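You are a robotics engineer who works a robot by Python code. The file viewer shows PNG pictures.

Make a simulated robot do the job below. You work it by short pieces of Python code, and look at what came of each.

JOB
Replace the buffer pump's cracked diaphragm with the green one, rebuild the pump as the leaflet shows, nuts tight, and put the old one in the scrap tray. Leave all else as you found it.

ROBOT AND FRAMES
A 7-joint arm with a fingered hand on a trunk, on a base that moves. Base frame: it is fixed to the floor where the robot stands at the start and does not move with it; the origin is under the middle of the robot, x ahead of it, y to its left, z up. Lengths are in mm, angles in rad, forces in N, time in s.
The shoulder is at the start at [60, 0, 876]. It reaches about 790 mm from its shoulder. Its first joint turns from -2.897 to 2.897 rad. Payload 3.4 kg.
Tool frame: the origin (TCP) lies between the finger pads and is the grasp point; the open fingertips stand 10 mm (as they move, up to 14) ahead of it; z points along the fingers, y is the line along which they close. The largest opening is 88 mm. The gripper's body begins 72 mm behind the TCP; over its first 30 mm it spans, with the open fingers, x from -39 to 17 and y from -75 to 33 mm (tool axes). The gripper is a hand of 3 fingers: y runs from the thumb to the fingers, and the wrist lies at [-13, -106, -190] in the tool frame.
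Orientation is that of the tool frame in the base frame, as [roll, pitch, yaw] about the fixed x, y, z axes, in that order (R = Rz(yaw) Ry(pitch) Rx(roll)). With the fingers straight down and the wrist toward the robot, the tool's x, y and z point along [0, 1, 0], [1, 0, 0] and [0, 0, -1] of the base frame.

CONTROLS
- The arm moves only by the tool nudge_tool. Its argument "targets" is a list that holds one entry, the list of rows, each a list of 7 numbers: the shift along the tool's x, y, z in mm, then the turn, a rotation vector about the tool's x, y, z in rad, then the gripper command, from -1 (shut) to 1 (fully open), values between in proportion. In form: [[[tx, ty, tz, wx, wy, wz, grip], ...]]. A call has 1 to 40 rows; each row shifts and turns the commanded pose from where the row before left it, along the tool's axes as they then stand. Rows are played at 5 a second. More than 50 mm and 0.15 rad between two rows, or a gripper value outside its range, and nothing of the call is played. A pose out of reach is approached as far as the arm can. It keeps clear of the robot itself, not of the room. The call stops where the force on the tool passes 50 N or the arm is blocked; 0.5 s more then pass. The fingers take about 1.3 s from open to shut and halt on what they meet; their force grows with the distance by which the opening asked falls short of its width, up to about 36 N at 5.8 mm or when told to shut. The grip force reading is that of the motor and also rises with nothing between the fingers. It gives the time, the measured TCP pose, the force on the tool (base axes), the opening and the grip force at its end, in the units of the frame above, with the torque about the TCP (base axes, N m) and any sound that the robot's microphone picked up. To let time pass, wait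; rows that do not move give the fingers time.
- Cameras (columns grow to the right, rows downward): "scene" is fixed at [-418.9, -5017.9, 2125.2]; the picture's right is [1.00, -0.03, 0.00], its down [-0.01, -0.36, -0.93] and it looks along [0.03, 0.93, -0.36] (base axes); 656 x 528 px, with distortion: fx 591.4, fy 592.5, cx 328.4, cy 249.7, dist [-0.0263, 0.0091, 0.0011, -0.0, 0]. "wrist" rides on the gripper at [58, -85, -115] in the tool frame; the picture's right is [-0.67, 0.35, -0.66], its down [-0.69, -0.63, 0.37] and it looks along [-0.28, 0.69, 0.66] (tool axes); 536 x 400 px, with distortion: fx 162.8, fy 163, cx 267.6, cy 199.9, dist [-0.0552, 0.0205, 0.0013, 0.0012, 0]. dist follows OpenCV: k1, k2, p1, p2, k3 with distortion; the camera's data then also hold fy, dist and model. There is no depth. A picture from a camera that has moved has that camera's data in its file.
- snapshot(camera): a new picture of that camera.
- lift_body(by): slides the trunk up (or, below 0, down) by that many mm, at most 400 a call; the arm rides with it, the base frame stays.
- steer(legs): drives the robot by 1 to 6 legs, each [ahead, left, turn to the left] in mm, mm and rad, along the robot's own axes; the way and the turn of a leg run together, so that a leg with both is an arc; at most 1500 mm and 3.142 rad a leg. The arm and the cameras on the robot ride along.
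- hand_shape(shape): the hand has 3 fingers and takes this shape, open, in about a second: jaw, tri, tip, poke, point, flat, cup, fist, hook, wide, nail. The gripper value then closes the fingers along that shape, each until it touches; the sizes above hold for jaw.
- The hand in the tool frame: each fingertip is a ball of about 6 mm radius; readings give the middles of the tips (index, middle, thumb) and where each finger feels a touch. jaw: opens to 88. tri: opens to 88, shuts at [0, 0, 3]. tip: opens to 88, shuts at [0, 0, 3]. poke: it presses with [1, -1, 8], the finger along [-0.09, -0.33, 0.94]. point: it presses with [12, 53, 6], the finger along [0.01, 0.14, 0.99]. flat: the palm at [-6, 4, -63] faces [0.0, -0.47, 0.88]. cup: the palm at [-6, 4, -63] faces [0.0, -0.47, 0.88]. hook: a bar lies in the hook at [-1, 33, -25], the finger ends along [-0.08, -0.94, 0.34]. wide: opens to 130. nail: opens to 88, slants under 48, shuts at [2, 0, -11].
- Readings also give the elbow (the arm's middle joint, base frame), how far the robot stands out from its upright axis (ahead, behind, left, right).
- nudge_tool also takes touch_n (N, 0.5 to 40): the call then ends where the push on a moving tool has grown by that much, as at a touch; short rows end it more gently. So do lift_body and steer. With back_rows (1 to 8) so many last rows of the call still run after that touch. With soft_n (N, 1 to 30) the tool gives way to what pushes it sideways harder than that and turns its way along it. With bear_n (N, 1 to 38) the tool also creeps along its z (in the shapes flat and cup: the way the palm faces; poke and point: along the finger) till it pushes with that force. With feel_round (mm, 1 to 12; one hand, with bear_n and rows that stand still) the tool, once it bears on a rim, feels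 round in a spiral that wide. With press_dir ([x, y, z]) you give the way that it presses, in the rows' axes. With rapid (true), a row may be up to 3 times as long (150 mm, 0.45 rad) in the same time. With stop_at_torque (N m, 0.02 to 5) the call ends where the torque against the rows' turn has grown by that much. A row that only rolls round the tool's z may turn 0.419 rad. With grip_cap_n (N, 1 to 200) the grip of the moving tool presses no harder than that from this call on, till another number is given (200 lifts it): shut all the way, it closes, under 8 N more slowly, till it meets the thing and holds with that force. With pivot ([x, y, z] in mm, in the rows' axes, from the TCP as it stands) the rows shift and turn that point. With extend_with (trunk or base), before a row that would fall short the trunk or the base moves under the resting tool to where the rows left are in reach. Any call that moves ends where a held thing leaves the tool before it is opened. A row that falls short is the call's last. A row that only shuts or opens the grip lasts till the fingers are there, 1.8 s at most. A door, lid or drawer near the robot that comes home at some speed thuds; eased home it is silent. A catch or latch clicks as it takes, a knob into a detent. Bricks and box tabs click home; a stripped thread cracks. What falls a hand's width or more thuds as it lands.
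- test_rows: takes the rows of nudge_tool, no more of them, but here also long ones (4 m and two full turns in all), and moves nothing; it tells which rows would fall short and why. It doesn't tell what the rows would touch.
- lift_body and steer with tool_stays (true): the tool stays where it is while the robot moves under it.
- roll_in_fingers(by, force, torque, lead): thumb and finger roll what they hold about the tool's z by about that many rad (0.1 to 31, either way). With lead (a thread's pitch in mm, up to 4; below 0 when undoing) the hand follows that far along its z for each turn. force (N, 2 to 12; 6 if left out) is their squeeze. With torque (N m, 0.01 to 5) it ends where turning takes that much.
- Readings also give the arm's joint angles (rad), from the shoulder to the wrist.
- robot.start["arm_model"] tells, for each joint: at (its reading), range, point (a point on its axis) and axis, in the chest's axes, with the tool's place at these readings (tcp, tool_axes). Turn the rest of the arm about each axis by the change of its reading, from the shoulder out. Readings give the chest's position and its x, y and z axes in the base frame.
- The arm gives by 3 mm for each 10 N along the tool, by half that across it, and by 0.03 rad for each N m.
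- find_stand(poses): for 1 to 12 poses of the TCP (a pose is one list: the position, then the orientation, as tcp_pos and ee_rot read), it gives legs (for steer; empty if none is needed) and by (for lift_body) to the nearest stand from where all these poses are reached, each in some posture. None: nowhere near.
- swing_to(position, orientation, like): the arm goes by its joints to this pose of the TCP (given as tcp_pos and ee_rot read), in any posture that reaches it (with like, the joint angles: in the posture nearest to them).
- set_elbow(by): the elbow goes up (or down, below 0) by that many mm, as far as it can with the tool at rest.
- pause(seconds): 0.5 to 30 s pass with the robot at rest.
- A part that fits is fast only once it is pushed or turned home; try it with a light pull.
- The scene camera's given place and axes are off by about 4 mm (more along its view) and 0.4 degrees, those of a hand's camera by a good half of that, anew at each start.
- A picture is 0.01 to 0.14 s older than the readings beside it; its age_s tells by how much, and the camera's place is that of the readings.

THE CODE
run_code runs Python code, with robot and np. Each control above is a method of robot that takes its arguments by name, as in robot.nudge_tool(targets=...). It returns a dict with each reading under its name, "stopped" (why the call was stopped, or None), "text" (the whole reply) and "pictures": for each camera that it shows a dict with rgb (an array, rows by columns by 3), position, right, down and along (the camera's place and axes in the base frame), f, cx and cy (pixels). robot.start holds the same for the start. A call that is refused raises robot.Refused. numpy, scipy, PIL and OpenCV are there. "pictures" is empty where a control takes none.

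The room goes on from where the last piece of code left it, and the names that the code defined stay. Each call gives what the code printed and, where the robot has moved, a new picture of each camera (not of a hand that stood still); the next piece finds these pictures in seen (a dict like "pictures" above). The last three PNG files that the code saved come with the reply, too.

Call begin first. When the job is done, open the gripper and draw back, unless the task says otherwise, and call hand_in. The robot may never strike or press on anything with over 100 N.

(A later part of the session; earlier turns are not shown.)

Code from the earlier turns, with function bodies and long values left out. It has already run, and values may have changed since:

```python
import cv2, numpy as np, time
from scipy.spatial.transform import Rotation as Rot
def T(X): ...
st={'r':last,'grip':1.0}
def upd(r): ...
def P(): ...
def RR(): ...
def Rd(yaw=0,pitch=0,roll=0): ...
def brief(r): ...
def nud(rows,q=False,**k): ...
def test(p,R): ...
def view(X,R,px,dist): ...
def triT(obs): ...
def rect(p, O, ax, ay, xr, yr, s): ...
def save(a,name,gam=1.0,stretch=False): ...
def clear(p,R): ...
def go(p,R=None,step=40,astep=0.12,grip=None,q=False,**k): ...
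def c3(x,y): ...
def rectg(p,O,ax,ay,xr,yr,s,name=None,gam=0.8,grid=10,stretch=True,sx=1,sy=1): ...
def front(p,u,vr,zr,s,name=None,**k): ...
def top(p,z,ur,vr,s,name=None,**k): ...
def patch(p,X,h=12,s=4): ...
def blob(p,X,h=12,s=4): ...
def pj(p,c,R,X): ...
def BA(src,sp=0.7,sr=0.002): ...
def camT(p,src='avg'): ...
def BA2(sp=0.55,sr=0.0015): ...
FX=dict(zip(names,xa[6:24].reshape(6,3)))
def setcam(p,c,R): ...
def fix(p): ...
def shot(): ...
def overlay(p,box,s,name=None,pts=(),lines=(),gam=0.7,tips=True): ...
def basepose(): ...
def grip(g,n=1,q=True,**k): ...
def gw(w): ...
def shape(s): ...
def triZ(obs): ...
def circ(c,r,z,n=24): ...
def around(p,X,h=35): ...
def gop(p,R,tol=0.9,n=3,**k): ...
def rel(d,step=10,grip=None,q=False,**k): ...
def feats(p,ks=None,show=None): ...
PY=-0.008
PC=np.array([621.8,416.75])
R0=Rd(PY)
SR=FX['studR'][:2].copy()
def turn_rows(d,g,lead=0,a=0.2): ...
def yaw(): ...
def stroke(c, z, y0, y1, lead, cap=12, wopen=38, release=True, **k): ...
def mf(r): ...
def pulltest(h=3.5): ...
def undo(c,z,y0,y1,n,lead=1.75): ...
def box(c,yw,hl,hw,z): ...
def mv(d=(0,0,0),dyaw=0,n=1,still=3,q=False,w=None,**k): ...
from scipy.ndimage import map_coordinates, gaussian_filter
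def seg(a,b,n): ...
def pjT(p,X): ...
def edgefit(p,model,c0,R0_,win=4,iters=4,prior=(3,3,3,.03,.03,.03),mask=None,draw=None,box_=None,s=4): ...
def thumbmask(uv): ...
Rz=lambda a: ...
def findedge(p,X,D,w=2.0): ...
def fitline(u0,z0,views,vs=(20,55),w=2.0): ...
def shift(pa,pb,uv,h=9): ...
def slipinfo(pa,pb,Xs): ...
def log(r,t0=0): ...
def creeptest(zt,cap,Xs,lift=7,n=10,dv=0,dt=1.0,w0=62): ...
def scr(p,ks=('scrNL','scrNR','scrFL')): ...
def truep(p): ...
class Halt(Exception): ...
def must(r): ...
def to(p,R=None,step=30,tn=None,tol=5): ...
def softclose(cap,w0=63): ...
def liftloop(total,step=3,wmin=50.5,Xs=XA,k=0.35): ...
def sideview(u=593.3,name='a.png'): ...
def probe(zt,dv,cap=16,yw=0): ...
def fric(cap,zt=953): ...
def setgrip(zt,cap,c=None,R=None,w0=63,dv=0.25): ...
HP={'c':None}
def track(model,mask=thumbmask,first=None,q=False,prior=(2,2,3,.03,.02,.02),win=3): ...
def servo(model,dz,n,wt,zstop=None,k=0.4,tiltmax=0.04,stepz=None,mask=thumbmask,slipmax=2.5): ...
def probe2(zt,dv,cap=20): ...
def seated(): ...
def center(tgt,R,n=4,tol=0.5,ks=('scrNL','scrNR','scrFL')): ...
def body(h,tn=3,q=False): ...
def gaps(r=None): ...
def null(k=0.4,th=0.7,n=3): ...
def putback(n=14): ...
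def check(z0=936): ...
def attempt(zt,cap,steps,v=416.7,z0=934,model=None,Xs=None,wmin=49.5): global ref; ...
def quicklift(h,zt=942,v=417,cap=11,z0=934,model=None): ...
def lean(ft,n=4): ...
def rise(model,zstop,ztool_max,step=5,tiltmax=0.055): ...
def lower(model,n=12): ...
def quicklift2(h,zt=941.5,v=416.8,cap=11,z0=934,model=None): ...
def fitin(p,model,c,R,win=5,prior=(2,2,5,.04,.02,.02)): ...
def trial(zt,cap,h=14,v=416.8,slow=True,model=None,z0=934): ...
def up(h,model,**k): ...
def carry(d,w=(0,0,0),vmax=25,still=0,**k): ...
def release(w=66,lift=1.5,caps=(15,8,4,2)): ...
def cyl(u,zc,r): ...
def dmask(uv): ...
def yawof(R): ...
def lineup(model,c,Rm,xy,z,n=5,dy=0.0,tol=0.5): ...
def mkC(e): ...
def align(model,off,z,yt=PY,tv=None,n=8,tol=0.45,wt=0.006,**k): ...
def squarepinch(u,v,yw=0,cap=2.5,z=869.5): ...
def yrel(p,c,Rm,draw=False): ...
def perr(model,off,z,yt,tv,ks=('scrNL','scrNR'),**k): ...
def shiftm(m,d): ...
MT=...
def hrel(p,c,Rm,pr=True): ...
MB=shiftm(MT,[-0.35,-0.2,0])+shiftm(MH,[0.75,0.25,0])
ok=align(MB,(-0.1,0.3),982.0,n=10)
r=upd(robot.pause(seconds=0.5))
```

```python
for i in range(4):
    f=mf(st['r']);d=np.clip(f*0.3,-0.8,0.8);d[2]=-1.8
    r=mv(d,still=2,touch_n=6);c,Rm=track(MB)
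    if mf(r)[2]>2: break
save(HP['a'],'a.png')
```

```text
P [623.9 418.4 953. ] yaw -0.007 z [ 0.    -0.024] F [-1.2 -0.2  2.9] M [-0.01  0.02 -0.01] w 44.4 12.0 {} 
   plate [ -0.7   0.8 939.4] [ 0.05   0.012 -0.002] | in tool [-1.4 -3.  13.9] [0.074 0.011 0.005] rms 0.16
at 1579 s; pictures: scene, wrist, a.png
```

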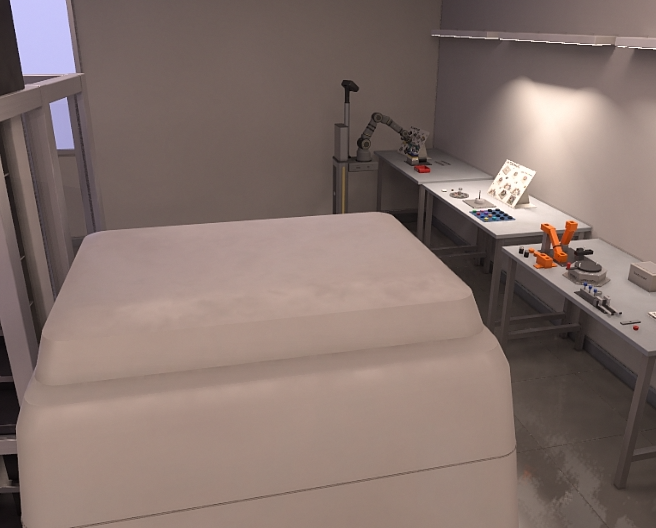

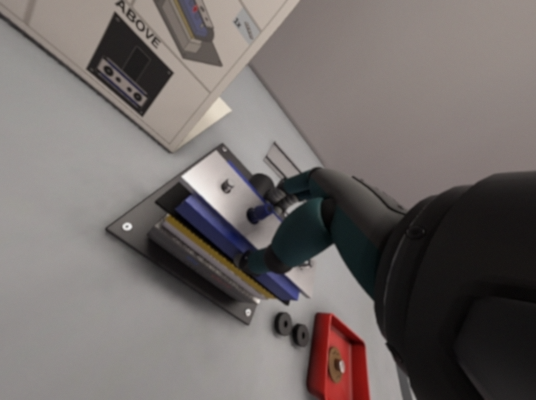

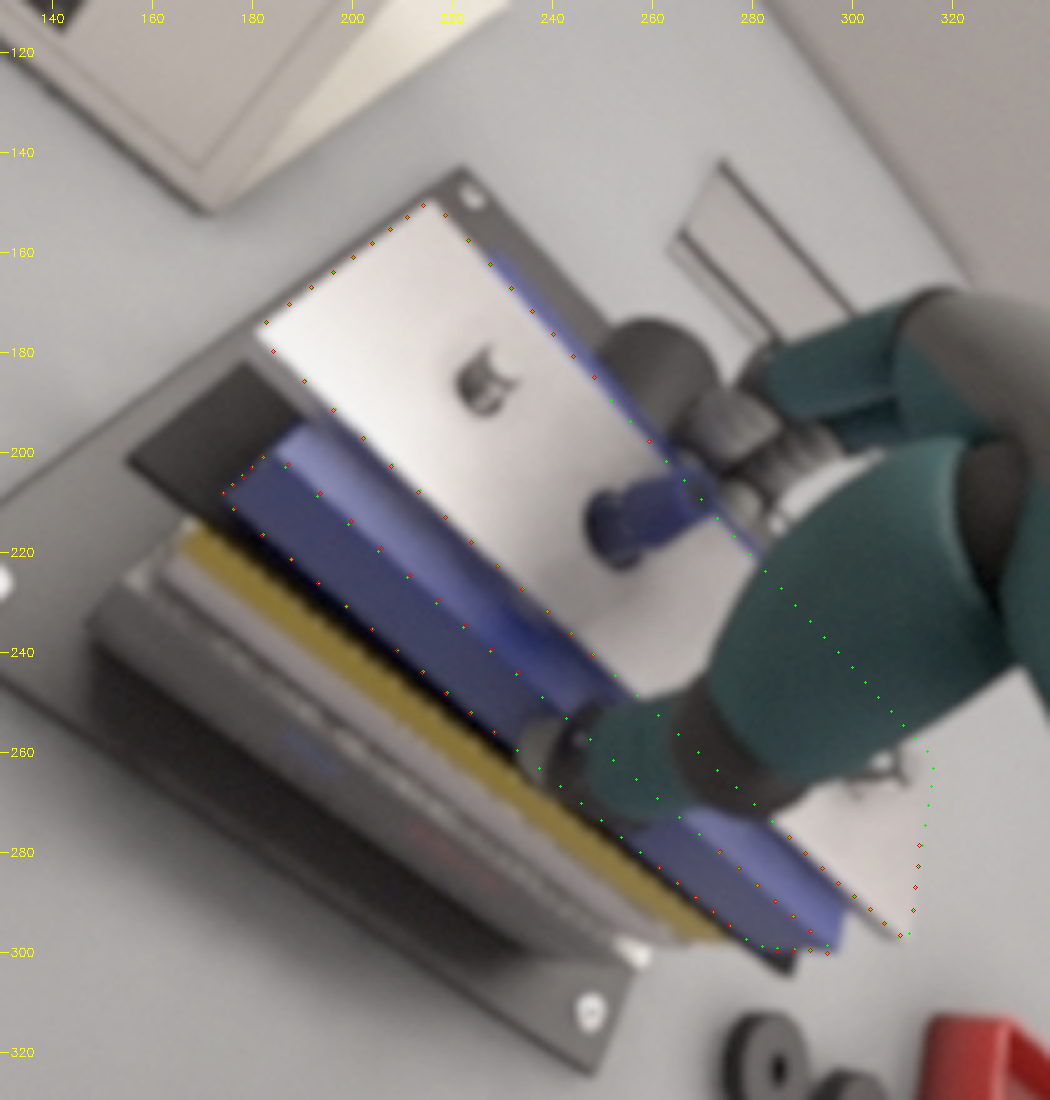

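```python
def state():
    c,Rm=track(MB,q=True,win=4,prior=(2,2,4,.04,.02,.02));s=scr(HP['p'],('scrNL','scrNR'));rv=Rot.from_matrix(Rm).as_rotvec()
    print('    head',(c-[*(PC+s),934]).round(1),rv.round(3),'in tool',HP['c'].round(1),'F',mf(st['r']).round(1),'w',st['r']['grip_width']);return c[2]-934,rv[0]
for d in ([-1.5,0,0],[-1,0,0],[1,-1.5,0],[0,-1.2,0],[1.5,1,0],[1.5,0,0],[0,1.5,0],[-1,1.5,0],[-1.2,0,0]):
    d=np.array(d,float);d[2]=np.clip((mf(st['r'])[2]-1.0)*0.25,-0.8,0.8)
    r=mv(d,still=2,touch_n=8,q=True);h,tl=state()
    if h<2 or abs(tl)<0.02: break
save(HP['a'],'a.png')
```

```text
head [-1.1  1.3  5.2] [0.055 0.028 0.002] in tool [-1.8 -3.  13.5] F [0.3 0.5 1.2] w 44.5
    head [-4.9  1.5  6.6] [0.064 0.077 0.021] in tool [-1.6 -5.4 11.9] F [ 1.3  0.3 -2.6] w 44.4
    head [-5.1  1.6  6.6] [0.067 0.081 0.023] in tool [-1.5 -5.5 11.8] F [ 1.6  0.7 -2.1] w 44.4
    head [-3.8  0.9  4.3] [0.038 0.053 0.014] in tool [-1.5 -4.1 13.3] F [ 1.   2.7 -1.2] w 44.5
    head [-3.6  0.8  4.1] [0.037 0.044 0.013] in tool [-1.5 -4.2 13.5] F [-0.5  2.2 -0.2] w 44.7
    head [-3.2  0.8  4.4] [0.042 0.043 0.009] in tool [-1.6 -5.3 13.4] F [-1.2  2.8  0.5] w 44.7
    head [-3.2  1.   4.3] [0.041 0.045 0.009] in tool [-1.7 -5.4 13.4] F [-2.2  1.   2.2] w 44.7
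    head [-3.2  1.   4. ] [0.041 0.044 0.008] in tool [-2.4 -5.2 13.4] F [-0.7 -1.5  1.4] w 44.7
    head [-3.1  1.1  3.8] [0.04  0.045 0.008] in tool [-2.9 -5.1 13.5] F [ 1.3 -0.1  0.8] w 44.7
at 1587 s; pictures: scene, wrist, a.png
```

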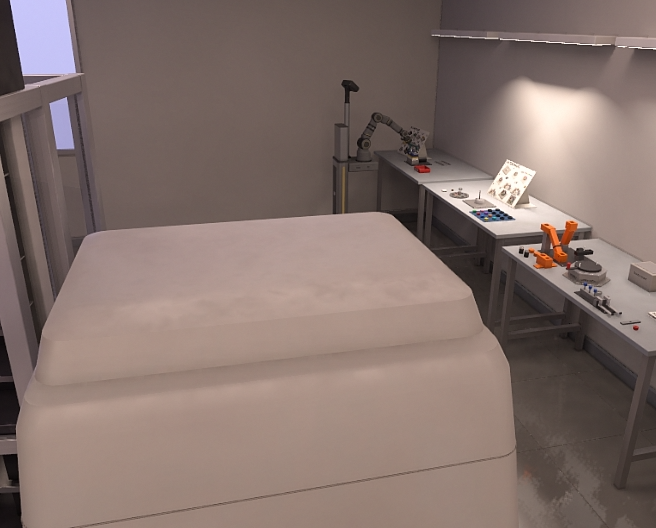

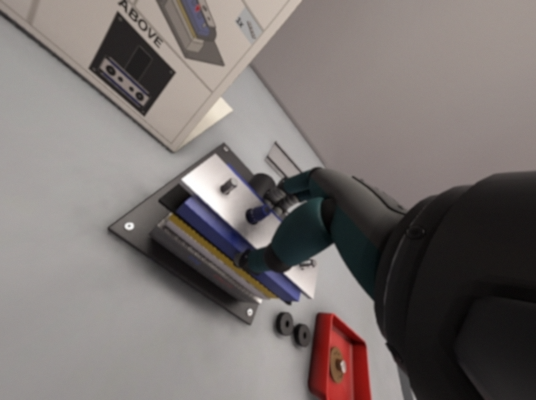

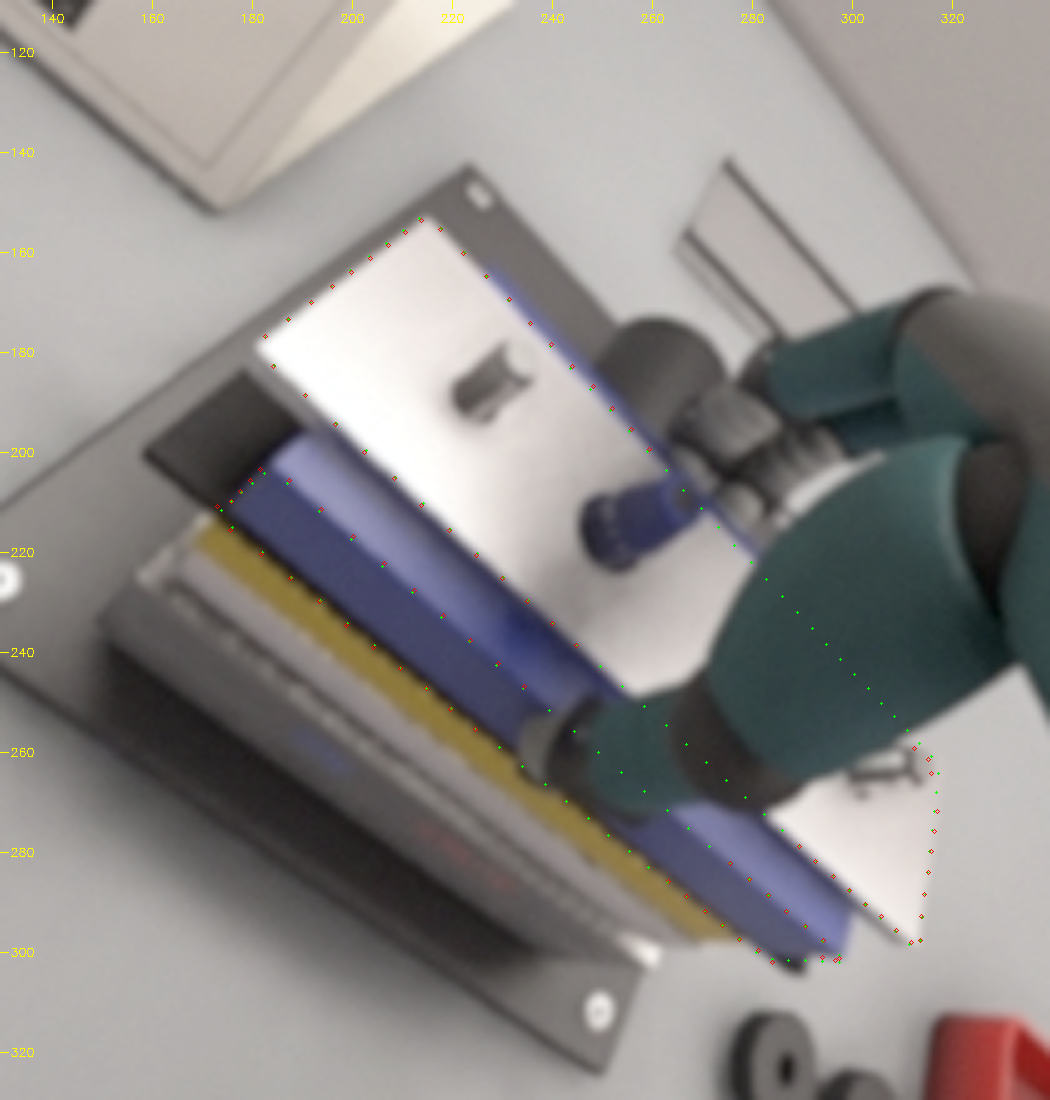

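```python
release(w=68,lift=1,caps=(6,3))
c,Rm=track(MT,first=(np.array([*PC,934]),Rz(PY)));print(scr(HP['p']))
up(45,None)
to([620,415,1012],R0)
to([560,400,1005],Rd(-0.3));to([530,385,975],Rd(-0.3,0.3)); to([524,385,946],Rd(-0.3,0.45),tol=12); ps4=shot()
front(ps4,592.8,(325,510),(880,990),5.5,'a.png',grid=5)
front(ps4,601.8,(325,510),(920,990),5.5,'b.png',grid=5)
to([530,385,975],Rd(-0.3,0.3));to([540,390,1005],Rd(-0.3))
```

```text
46.3 [1.2 0.9 0.6]
open 68.6 [-0.1 -0.3  0.1] [623.2 420.  950.7] {}
   plate [ -0.8  -0.6 936. ] [ 0.014 -0.001 -0.007] | in tool [-3.7 -2.5 14.6] [ 0.038 -0.004 -0.001] rms 0.11
[-0.102 -0.987]
P [622.8 421.3 994.6] F [-0.6 -0.3 -0.2] M [0.01 0.01 0.02] w 68.6 0.0 gap [nan nan nan] dz [nan nan nan]  {}
at [ 620.4  413.8 1013.3] yaw -0.009 w 68.6 0.1 F [0.6 0.5 1.2]
at [ 561.6  401.3 1005.9] yaw -0.299 w 68.6 0.0 F [0.3 0.1 0.1]
at [528.3 384.4 974.3] yaw -0.299 w 68.7 0.0 F [0.7 0.9 0.7]
at [523.8 385.4 947. ] yaw -0.301 w 68.7 0.1 F [-0.1 -0.6  0.7]
at [529.  383.3 974.3] yaw -0.298 w 68.7 0.1 F [-0.7 -0.3 -0.3]
at [ 539.1  391.7 1004.2] yaw -0.303 w 68.7 0.1 F [ 0.   0.7 -0.1]
at 1599 s; pictures: scene, wrist, a.png, b.png
```

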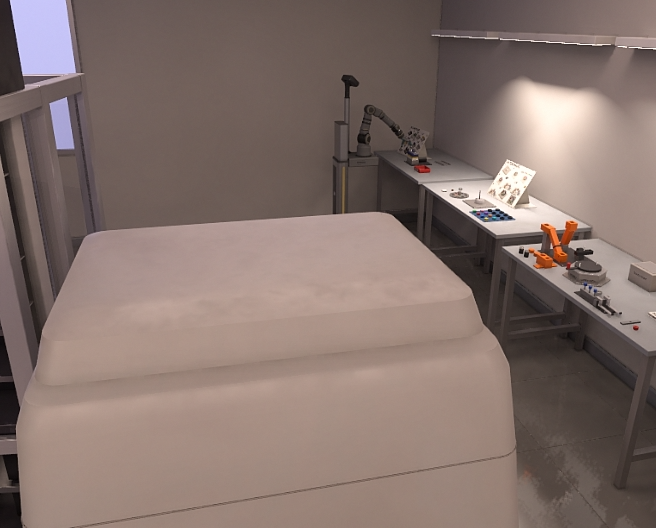

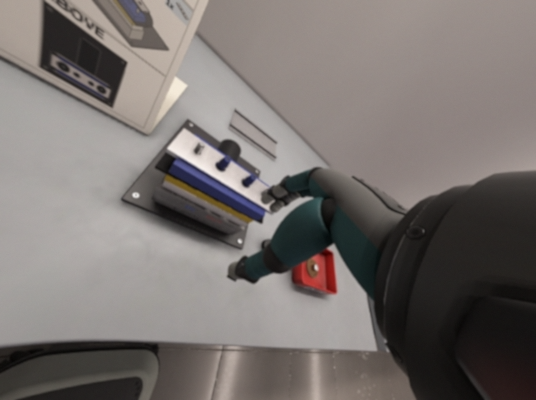

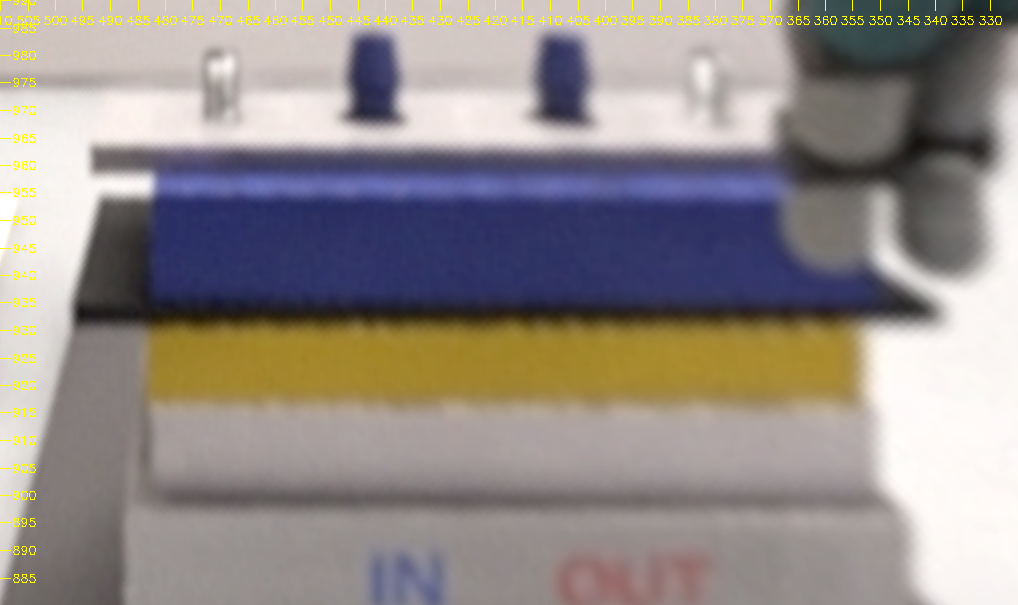

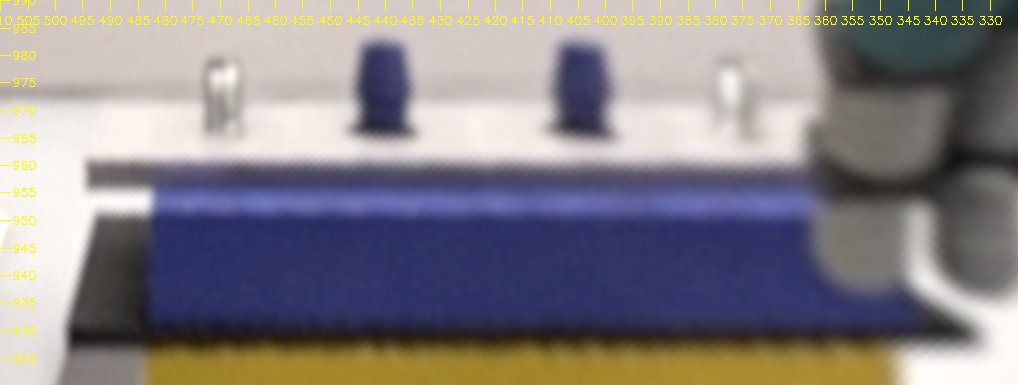

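```python
must(grip(gw(42),3))
to([570,262,1005],Rd(0.2))
up(-80,None)
pn=shot();top(pn,865,(565,630),(185,295),9,'a.png',grid=5);print(st['r']['trunk travel left (down, up)'])
```

```text
at [ 573.4  260.4 1005.6] yaw 0.204 w 41.3 0.0 F [0.  0.7 0.3]
P [571.6 259.9 925.6] F [-0.9 -0.3  0.2] M [-0.02 -0.03 -0.01] w 41.3 0.1 gap [nan nan nan] dz [nan nan nan]  {}
[-509.0, 81.0]
at 1603 s; pictures: scene, wrist, a.png
```

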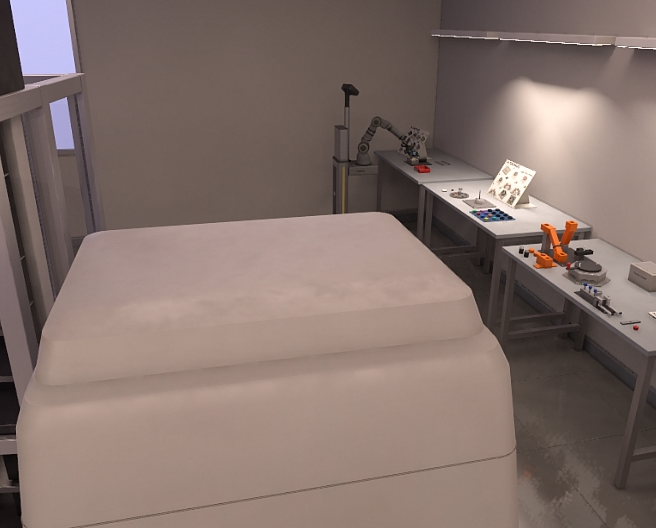

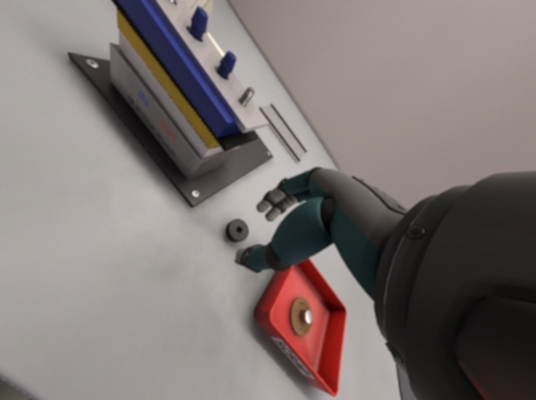

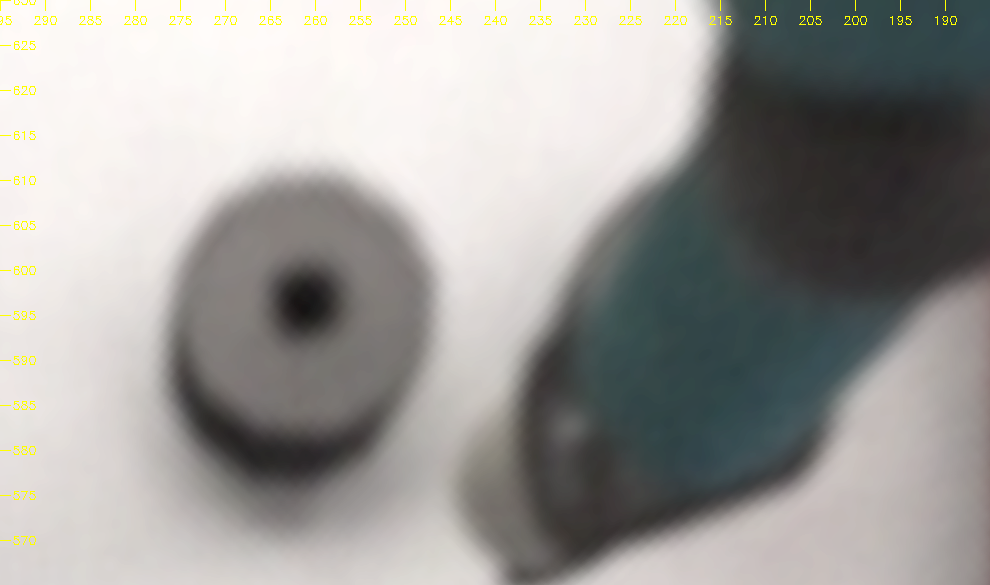

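```python
gop([595.8,261.0,925],Rd(0.2))
up(-45,None,touch_n=4)
pn=shot();top(pn,865,(570,622),(235,287),10,'a.png',grid=5);print(P())
def hole(p,c,z,h=7,s=8):
    # dark bore centre on the plane z
    uu,vv=np.meshgrid(np.arange(-h,h,1/s),np.arange(-h,h,1/s),indexing='ij');c=np.array(c[:2],float)
    for it in range(3):
        X=np.c_[c[0]+uu.ravel(),c[1]+vv.ravel(),np.full(uu.size,z)];q=pjT(p,X)
        g=map_coordinates(p['rgb'].astype(float).mean(2),[q[:,1],q[:,0]],order=1).reshape(uu.shape);rr=np.hypot(uu,vv)
        bg=np.median(g[(rr>5.5)&(rr<7)]);mn=g[rr<4].min();w=np.clip((bg-g)/(bg-mn)-0.3,0,0.4)*(rr<5.5)
        c=c+[(w*uu).sum()/w.sum(),(w*vv).sum()/w.sum()]
    return c
cn=hole(pn,[596.4,261.2],865);print(cn)
```

```text
stop None t 1605.0 P [595.8 261.5 924.3] yaw 0.205 zax [-0.001 -0.002 -1.   ] F [ 0.3 -0.2  0.8] M [-0.01  0.03 -0.01] w 41.3 ff 0.1 {}
P [596.8 261.3 880.7] F [ 0.1  0.2 -1.3] M [ 0.03  0.04 -0.02] w 41.3 0.0 gap [nan nan nan] dz [nan nan nan]  {}
[596.789 261.335 880.7  ]
[596.768 260.74 ]
at 1608 s; pictures: scene, wrist, a.png
```

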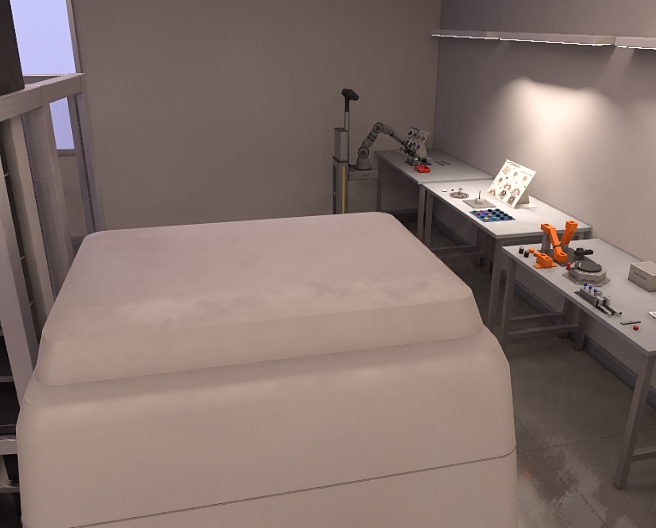

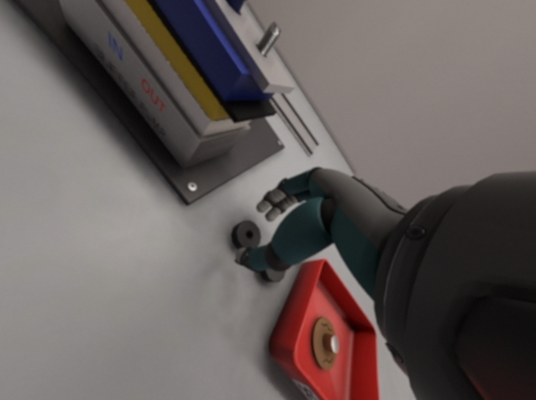

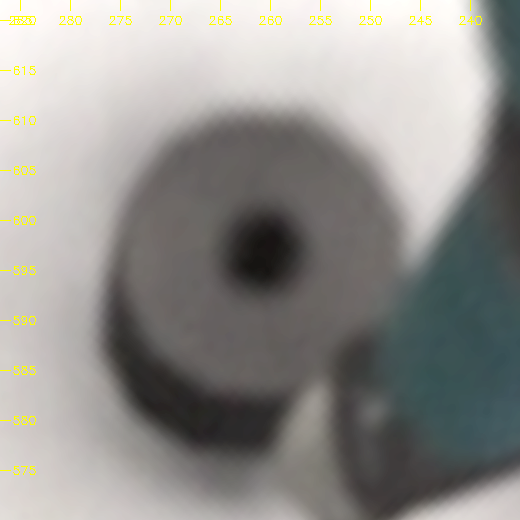

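```python
up(862.8-P()[2],None,touch_n=3)
must(grip(-1,4,grip_cap_n=5));must(grip(-1,3,grip_cap_n=9));log(st['r'])
pn0=shot();cn=hole(pn0,pn0['tcp'],865);NZ=865-pn0['tcp'][2];print(cn,pn0['tcp'],NZ)
up(20,None)
pn=shot();cn=hole(pn,pn['tcp'],pn['tcp'][2]+NZ);print(cn-pn['tcp'][:2])
save(np.hstack([overlay(q,(225,195,295,265),8,tips=False,lines=[circ(hole(q,q['tcp'],q['tcp'][2]+NZ),14,q['tcp'][2]+NZ)]) for q in (pn0,pn)]),'a.png')
```

```text
P [597.8 261.8 861.6] F [-0.4  0.3 -0.2] M [ 0.02 -0.01  0.  ] w 41.3 0.0 gap [nan nan nan] dz [nan nan nan]  {}
t 1612.7 F [ 0.2  0.1 -0.1] w 20.2 9.5 [[7.6, 14.9, 3.9], [-7.5, 15.3, 4.3], [-0.4, -18.7, 1.6]] [[4.8, 11.5, 3.2], [-6.6, 11.1, 4.8], [0.2, -14.8, 2.8]]
[597.134 259.972] [597.806 261.572 861.46 ] 3.540235308770548
P [596.9 260.9 881.7] F [-0.5  0.2  0.4] M [-0.02 -0.01  0.  ] w 20.0 9.3 gap [2.5 3.3 2.8] dz [0.2 0.3 0.2]  {}
[-0.639 -1.508]
at 1614 s; pictures: scene, wrist, a.png
```

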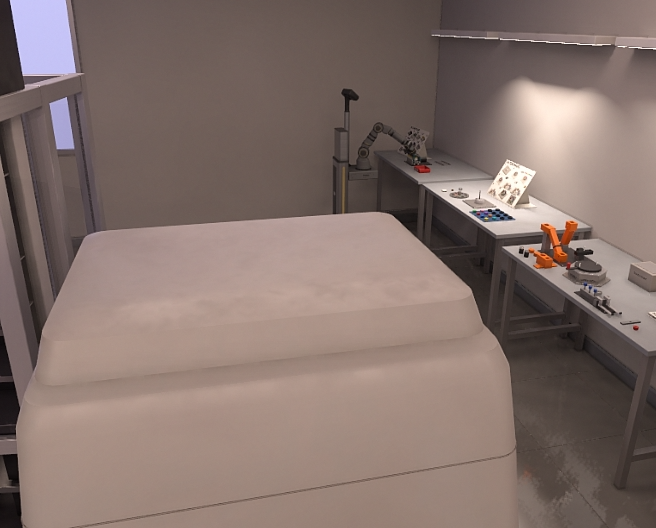

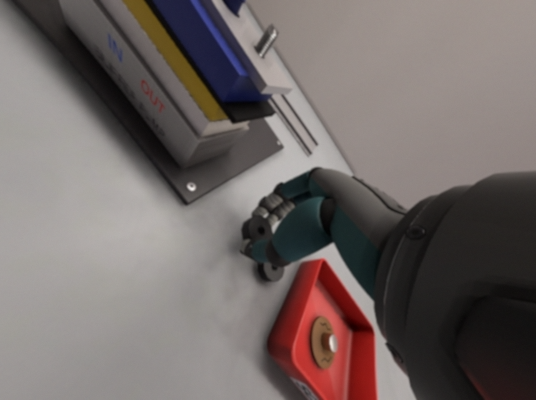

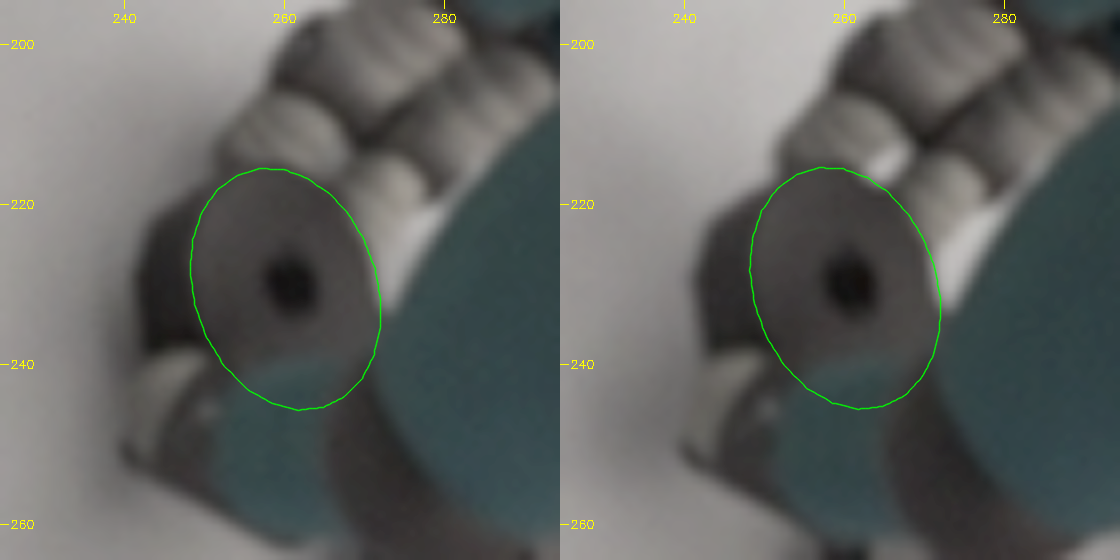

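```python
up(118,None)
must(carry([SR[0]+0.6-P()[0],SR[1]+1.5-P()[1],1005-P()[2]],vmax=22))
def nuterr(S,show=None):
    p=shot();f=feats(p,('scrNL','scrNR','scrFR'));s=np.mean([f[k]-FX[k] for k in f if k!='scrFR'],0)[:2]
    cn=hole(p,p['tcp'],p['tcp'][2]+NZ);S2=np.array(S[:2])+s
    if show: overlay(p,(200,170,320,290),8,show,tips=False,lines=[circ(cn,14,p['tcp'][2]+NZ),circ(S2,3.2,976.2),circ(S2,4.5,960)])
    print('  bore-tcp',(cn-p['tcp'][:2]).round(2),'err',(S2-cn).round(2),'z %.1f'%p['tcp'][2],{k:(f[k]-FX[k])[:2].round(1) for k in f})
    return S2-cn,p
e,p=nuterr(SR,'a.png')
```

```text
P [596.1 261.2 999.6] F [ 0.5 -0.8 -0.5] M [-0.    0.03  0.01] w 20.0 8.8 gap [2.  3.6 3.6] dz [-0.2 -0.5 -0.3]  {}
P [ 624.1  366.4 1003.9] yaw 0.204 F [-0.2 -0.4  0.1] w 20.0  {}
  bore-tcp [-0.82 -1.48] err [-2.59 -0.91] z 1003.6 {'scrNL': array([-0.3,  0.1]), 'scrNR': array([-0.2, -0. ])}
at 1618 s; pictures: scene, wrist, a.png
```

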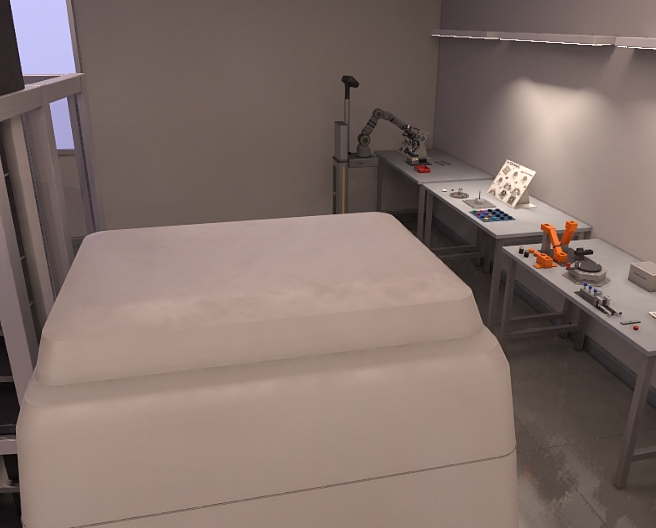

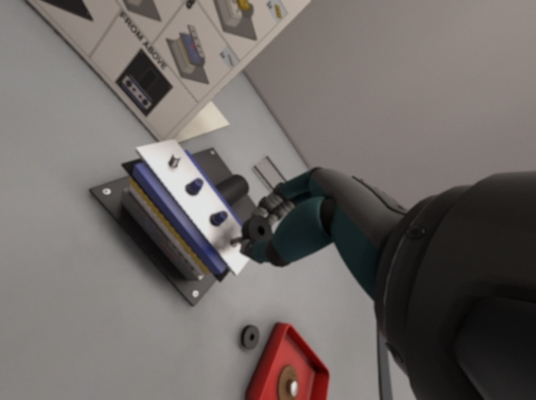

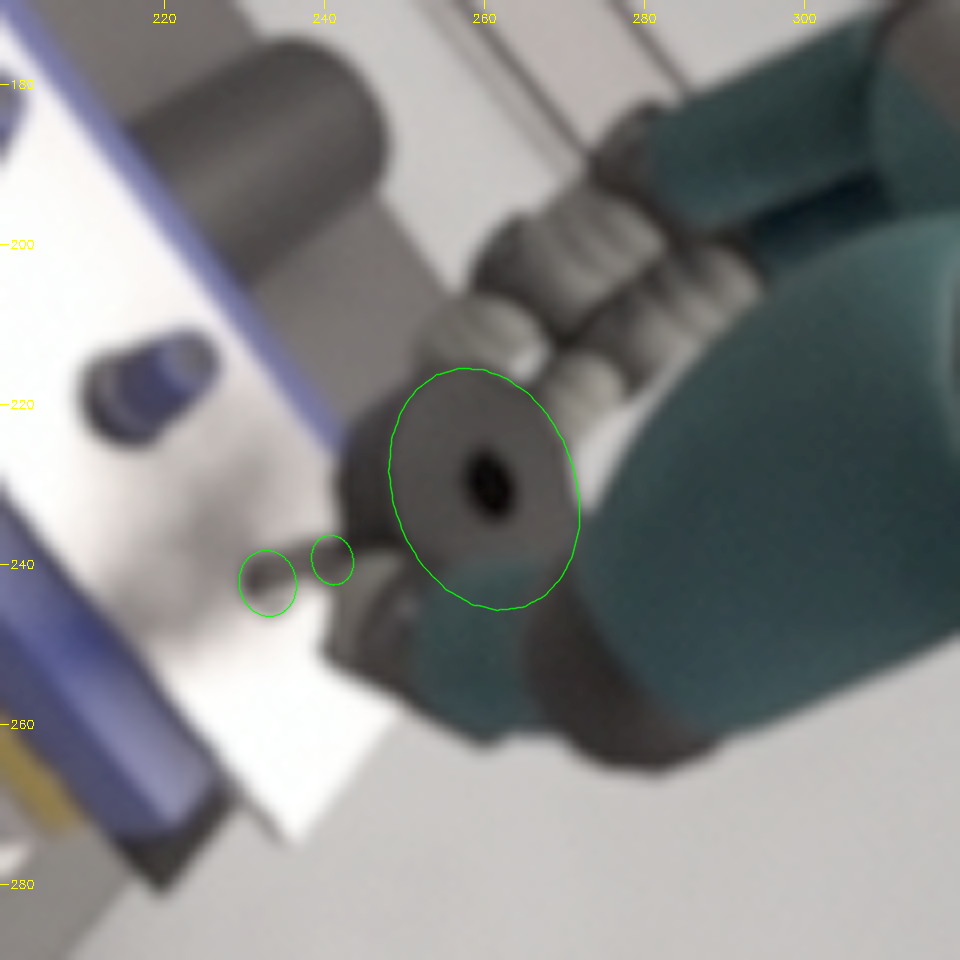

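```python
def nutalign(S,z=992,n=8,off=(0.2,0.2)):
    for i in range(n):
        e,p=nuterr(S);e=e+off;dz=z-p['tcp'][2]
        w=np.cross(RR()[:,2],[0,0,-1])
        if abs(e).max()<0.35 and abs(dz)<1.5: return True
        must(mv([*(0.75*e),0.8*dz if abs(dz)>1.2 else 0],w=0.6*w,still=1,q=True,touch_n=3))
    return False
ok=nutalign(SR);print(ok)
if ok:
    up(-20,None,touch_n=2.0)
    r=upd(robot.pause(seconds=0.5));print(mf(r),P())
    e,p=nuterr(SR,'a.png')
```

```text
bore-tcp [-0.81 -1.5 ] err [-2.6  -0.88] z 1003.6 {'scrNL': array([-0.3,  0.1]), 'scrNR': array([-0.2, -0. ])}
  bore-tcp [-0.81 -1.51] err [-0.02 -0.96] z 994.9 {'scrNL': array([0., 1.]), 'scrNR': array([0. , 0.5]), 'scrFR': array([1., 4.])}
  bore-tcp [-0.81 -1.51] err [ 0.37 -0.31] z 992.1 {'scrNL': array([-0.5,  0.2]), 'scrNR': array([-0.3, -0.1]), 'scrFR': array([-0. ,  3.4])}
  bore-tcp [-0.79 -1.55] err [-0.27 -0.19] z 992.7 {'scrNL': array([-0.5, -0.5]), 'scrNR': array([-0.3, -0.9]), 'scrFR': array([1.6, 3.6])}
True
STOP P [622.4 366.2 975.3] F [ 1.6 -0.3  1.3] M [-0.03 -0.    0.02] w 19.9 9.0 gap [4.3 3.4 3.8] dz [-0.5  1.2  0.5] the force on the tool changed by as much as was asked; the commanded pose is now the measured one {}
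[ 1.176 -0.384  1.64 ] [622.313 366.218 975.3  ]
  bore-tcp [ 1.28 -2.53] err [-2.7   0.98] z 975.8 {'scrNL': array([-0.5,  0.5]), 'scrNR': array([-0.5, -0.2]), 'scrFR': array([ 3.4, -9.8])}
at 1622 s; pictures: scene, wrist, a.png
```

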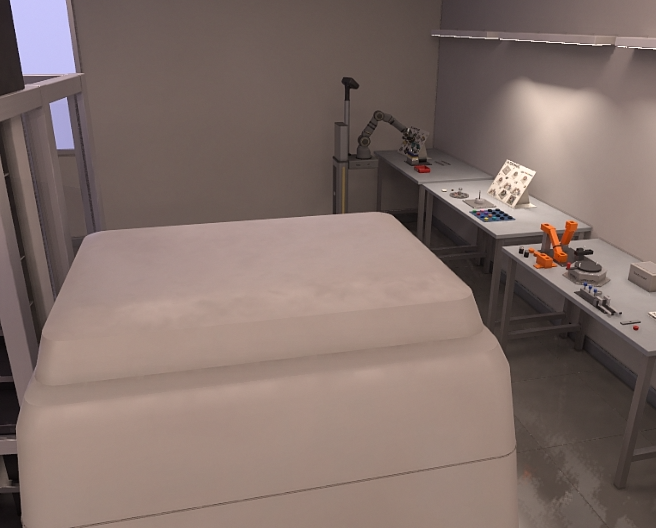

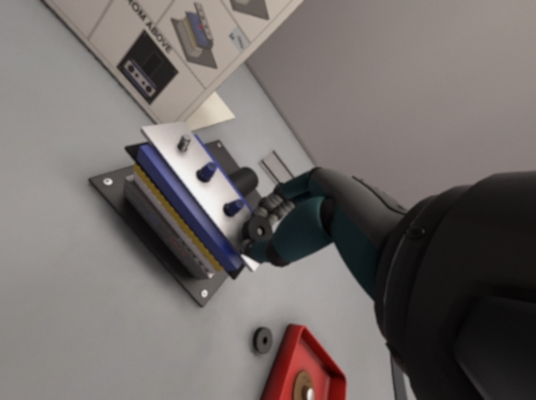

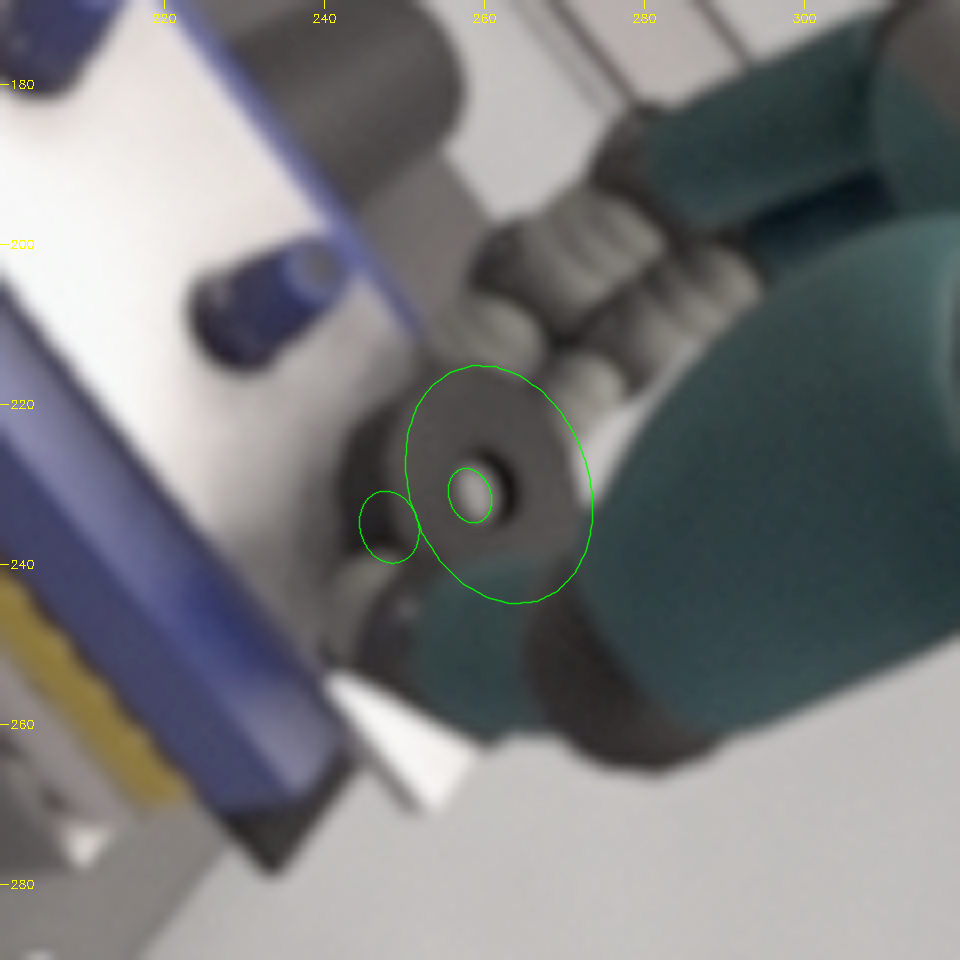

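```python
pv=RR().T@np.array([-0.8,-1.5,0])
r=nud(turn_rows(-1.0-yaw(),-1,1.5,0.15),q=True,pivot=[float(x) for x in pv],stop_at_torque=0.1);brief(r)
def tstroke(c,z,y0,y1,cap=11,tq=0.1,push=0.4,a=0.15):
    must(nud([[0,0,0,0,0,0,gw(38)]]*2,q=True))
    must(nud(turn_rows(y0-yaw(),gw(38),0,0.25),q=True))
    for i in range(2):
        e=np.array([*c,z])-P()
        if np.linalg.norm(e)>1.2: must(go(P()+0.7*e,Rd(y0),q=True))
    must(grip(-1,3,grip_cap_n=cap))
    f0=mf(st['r']);m0=T(st['r']['torque'])[2];P0=P().copy()
    rows=turn_rows(y1-y0,-1,1.5,a);rows=[list(x) for x in rows];rows[0][2]+=push
    r=nud(rows,q=True,stop_at_torque=tq)
    print('z %.1f'%z,P0.round(1),'f0',f0.round(1),'| yaw %.2f'%yaw(),P().round(1),'F',T(r['wrist_force']).round(1),'Mz %.3f'%T(r['torque'])[2],'w',r['grip_width'],(r['stopped'] or '')[:90],{k:r[k] for k in r if 'sound' in k or 'hear' in k})
    return r
zc=976.3
for i in range(3):
    r=tstroke(SR,zc,0.8,-1.0);zc-=0.43
    if r['stopped']: break
p=shot();overlay(p,(200,170,320,290),8,'a.png',tips=False)
```

```text
stop None t 1624.8 P [624.2 363.8 975. ] yaw -0.999 zax [ 0.002  0.001 -1.   ] F [1.4 0.  0.2] M [-0.03 -0.04  0.03] w 20.4 ff 9.0 {'touch': [[5.4, 11.7, 3.1], [-6.8, 12.6, 4.3], [0.6, -14.8, 3.7]]}
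z 976.3 [620.9 364.5 976. ] f0 [-0.2 -0.4 -0.1] | yaw -1.00 [621.6 365.9 976.2] F [1.7 0.8 1. ] Mz 0.050 w 20.3  {}
z 975.9 [620.9 365.1 975.8] f0 [ 0.1 -0.5  0.2] | yaw -1.00 [621.1 365.4 975.4] F [-3.3 -0.4  0.5] Mz 0.040 w 22.6  {}
z 975.4 [621.5 364.4 974.5] f0 [-0.6 -0.3  0.2] | yaw -1.00 [620.7 364.7 975.5] F [-3.3 -2.4  0.6] Mz 0.040 w 21.6  {}
at 1653 s; pictures: scene, wrist, a.png
```

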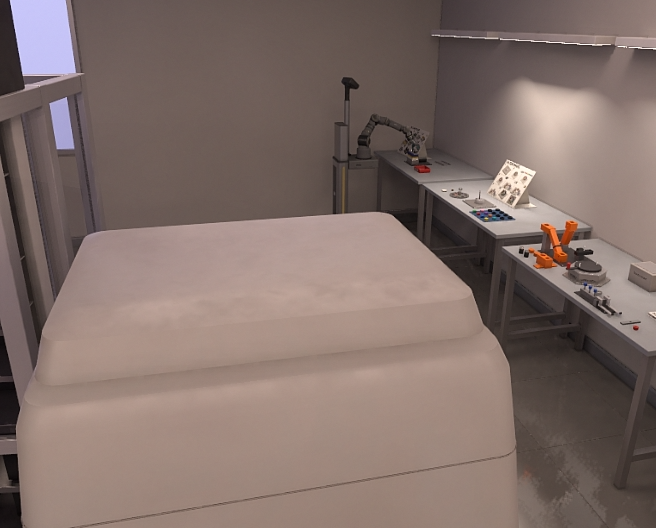

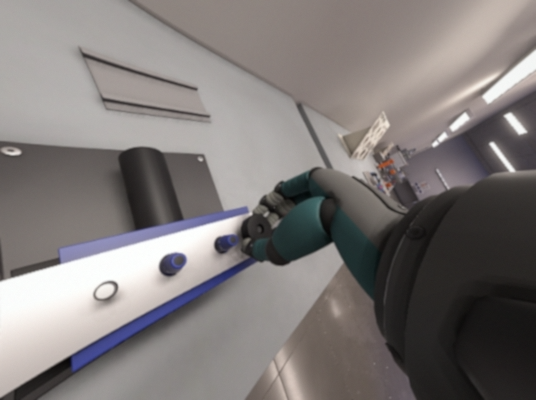

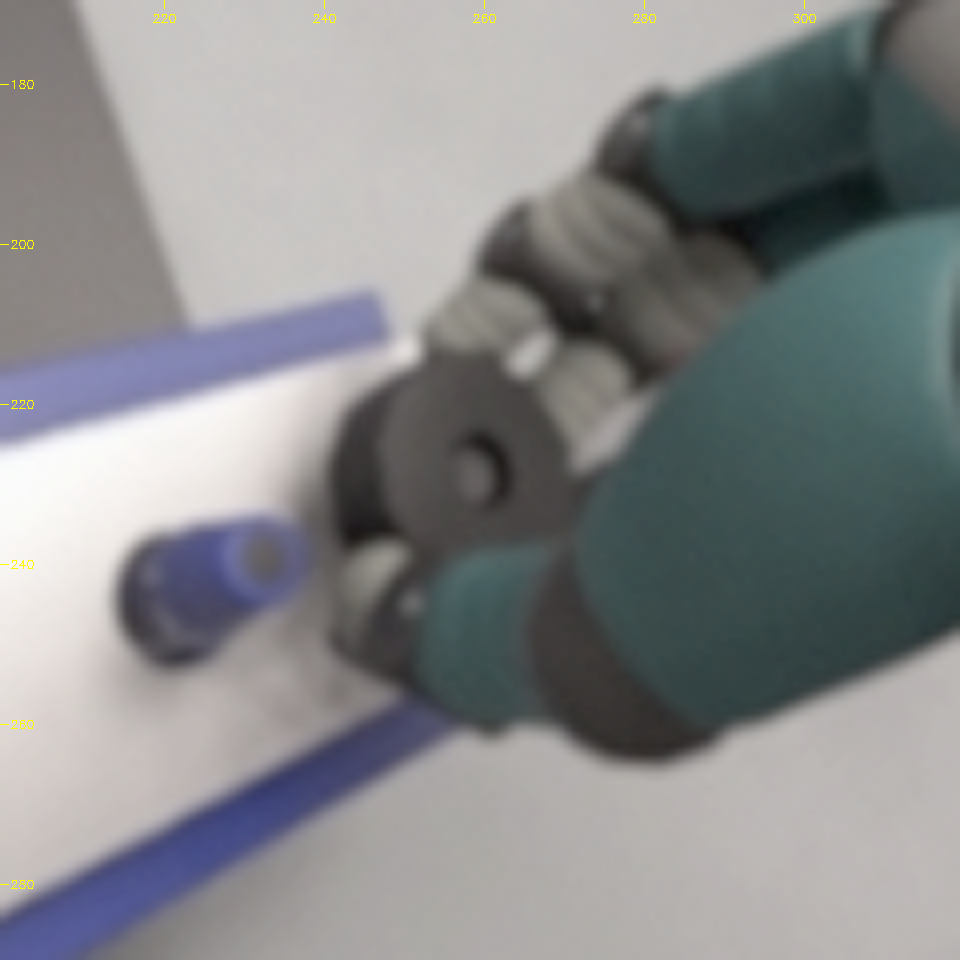

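```python
free=pulltest(2.5)
assert not free
for i in range(5):
    r=tstroke(SR,zc,0.8,-1.0);zc-=0.43
    if r['stopped']: break
p=shot();overlay(p,(200,170,320,290),8,'a.png',tips=False)
```

```text
pull [-5.2 -3.  -5. ] P [621.2 365.5 975.5] w 21.6 
z 975.0 [621.7 365.6 974.3] f0 [-0.2  0.1 -0.1] | yaw -0.99 [623.2 365.6 974.9] F [ 1.  -2.1 -0.7] Mz 0.030 w 20.5  {}
z 974.6 [620.4 366.1 975.8] f0 [-0.1  0.1  0.2] | yaw -1.00 [622.6 367.5 974.4] F [3.6 2.2 0.7] Mz 0.070 w 22.1  {}
z 974.2 [621.1 365.3 974.4] f0 [0.4 0.2 0.1] | yaw -1.00 [622.1 366.2 973.4] F [ 5.7 -0.6 -0.3] Mz 0.060 w 22.2  {}
z 973.7 [621.5 363.5 973.4] f0 [ 0.8  0.9 -0. ] | yaw -1.00 [619.6 363.8 973.2] F [1.5 0.8 0.9] Mz 0.030 w 22.7  {}
z 973.3 [621.4 364.9 973.1] f0 [-0.1  0.1  0. ] | yaw -1.00 [621.1 365.9 973.1] F [ 3.5 -1.4 -0.1] Mz 0.030 w 19.7  {}
at 1707 s; pictures: scene, wrist, a.png
```

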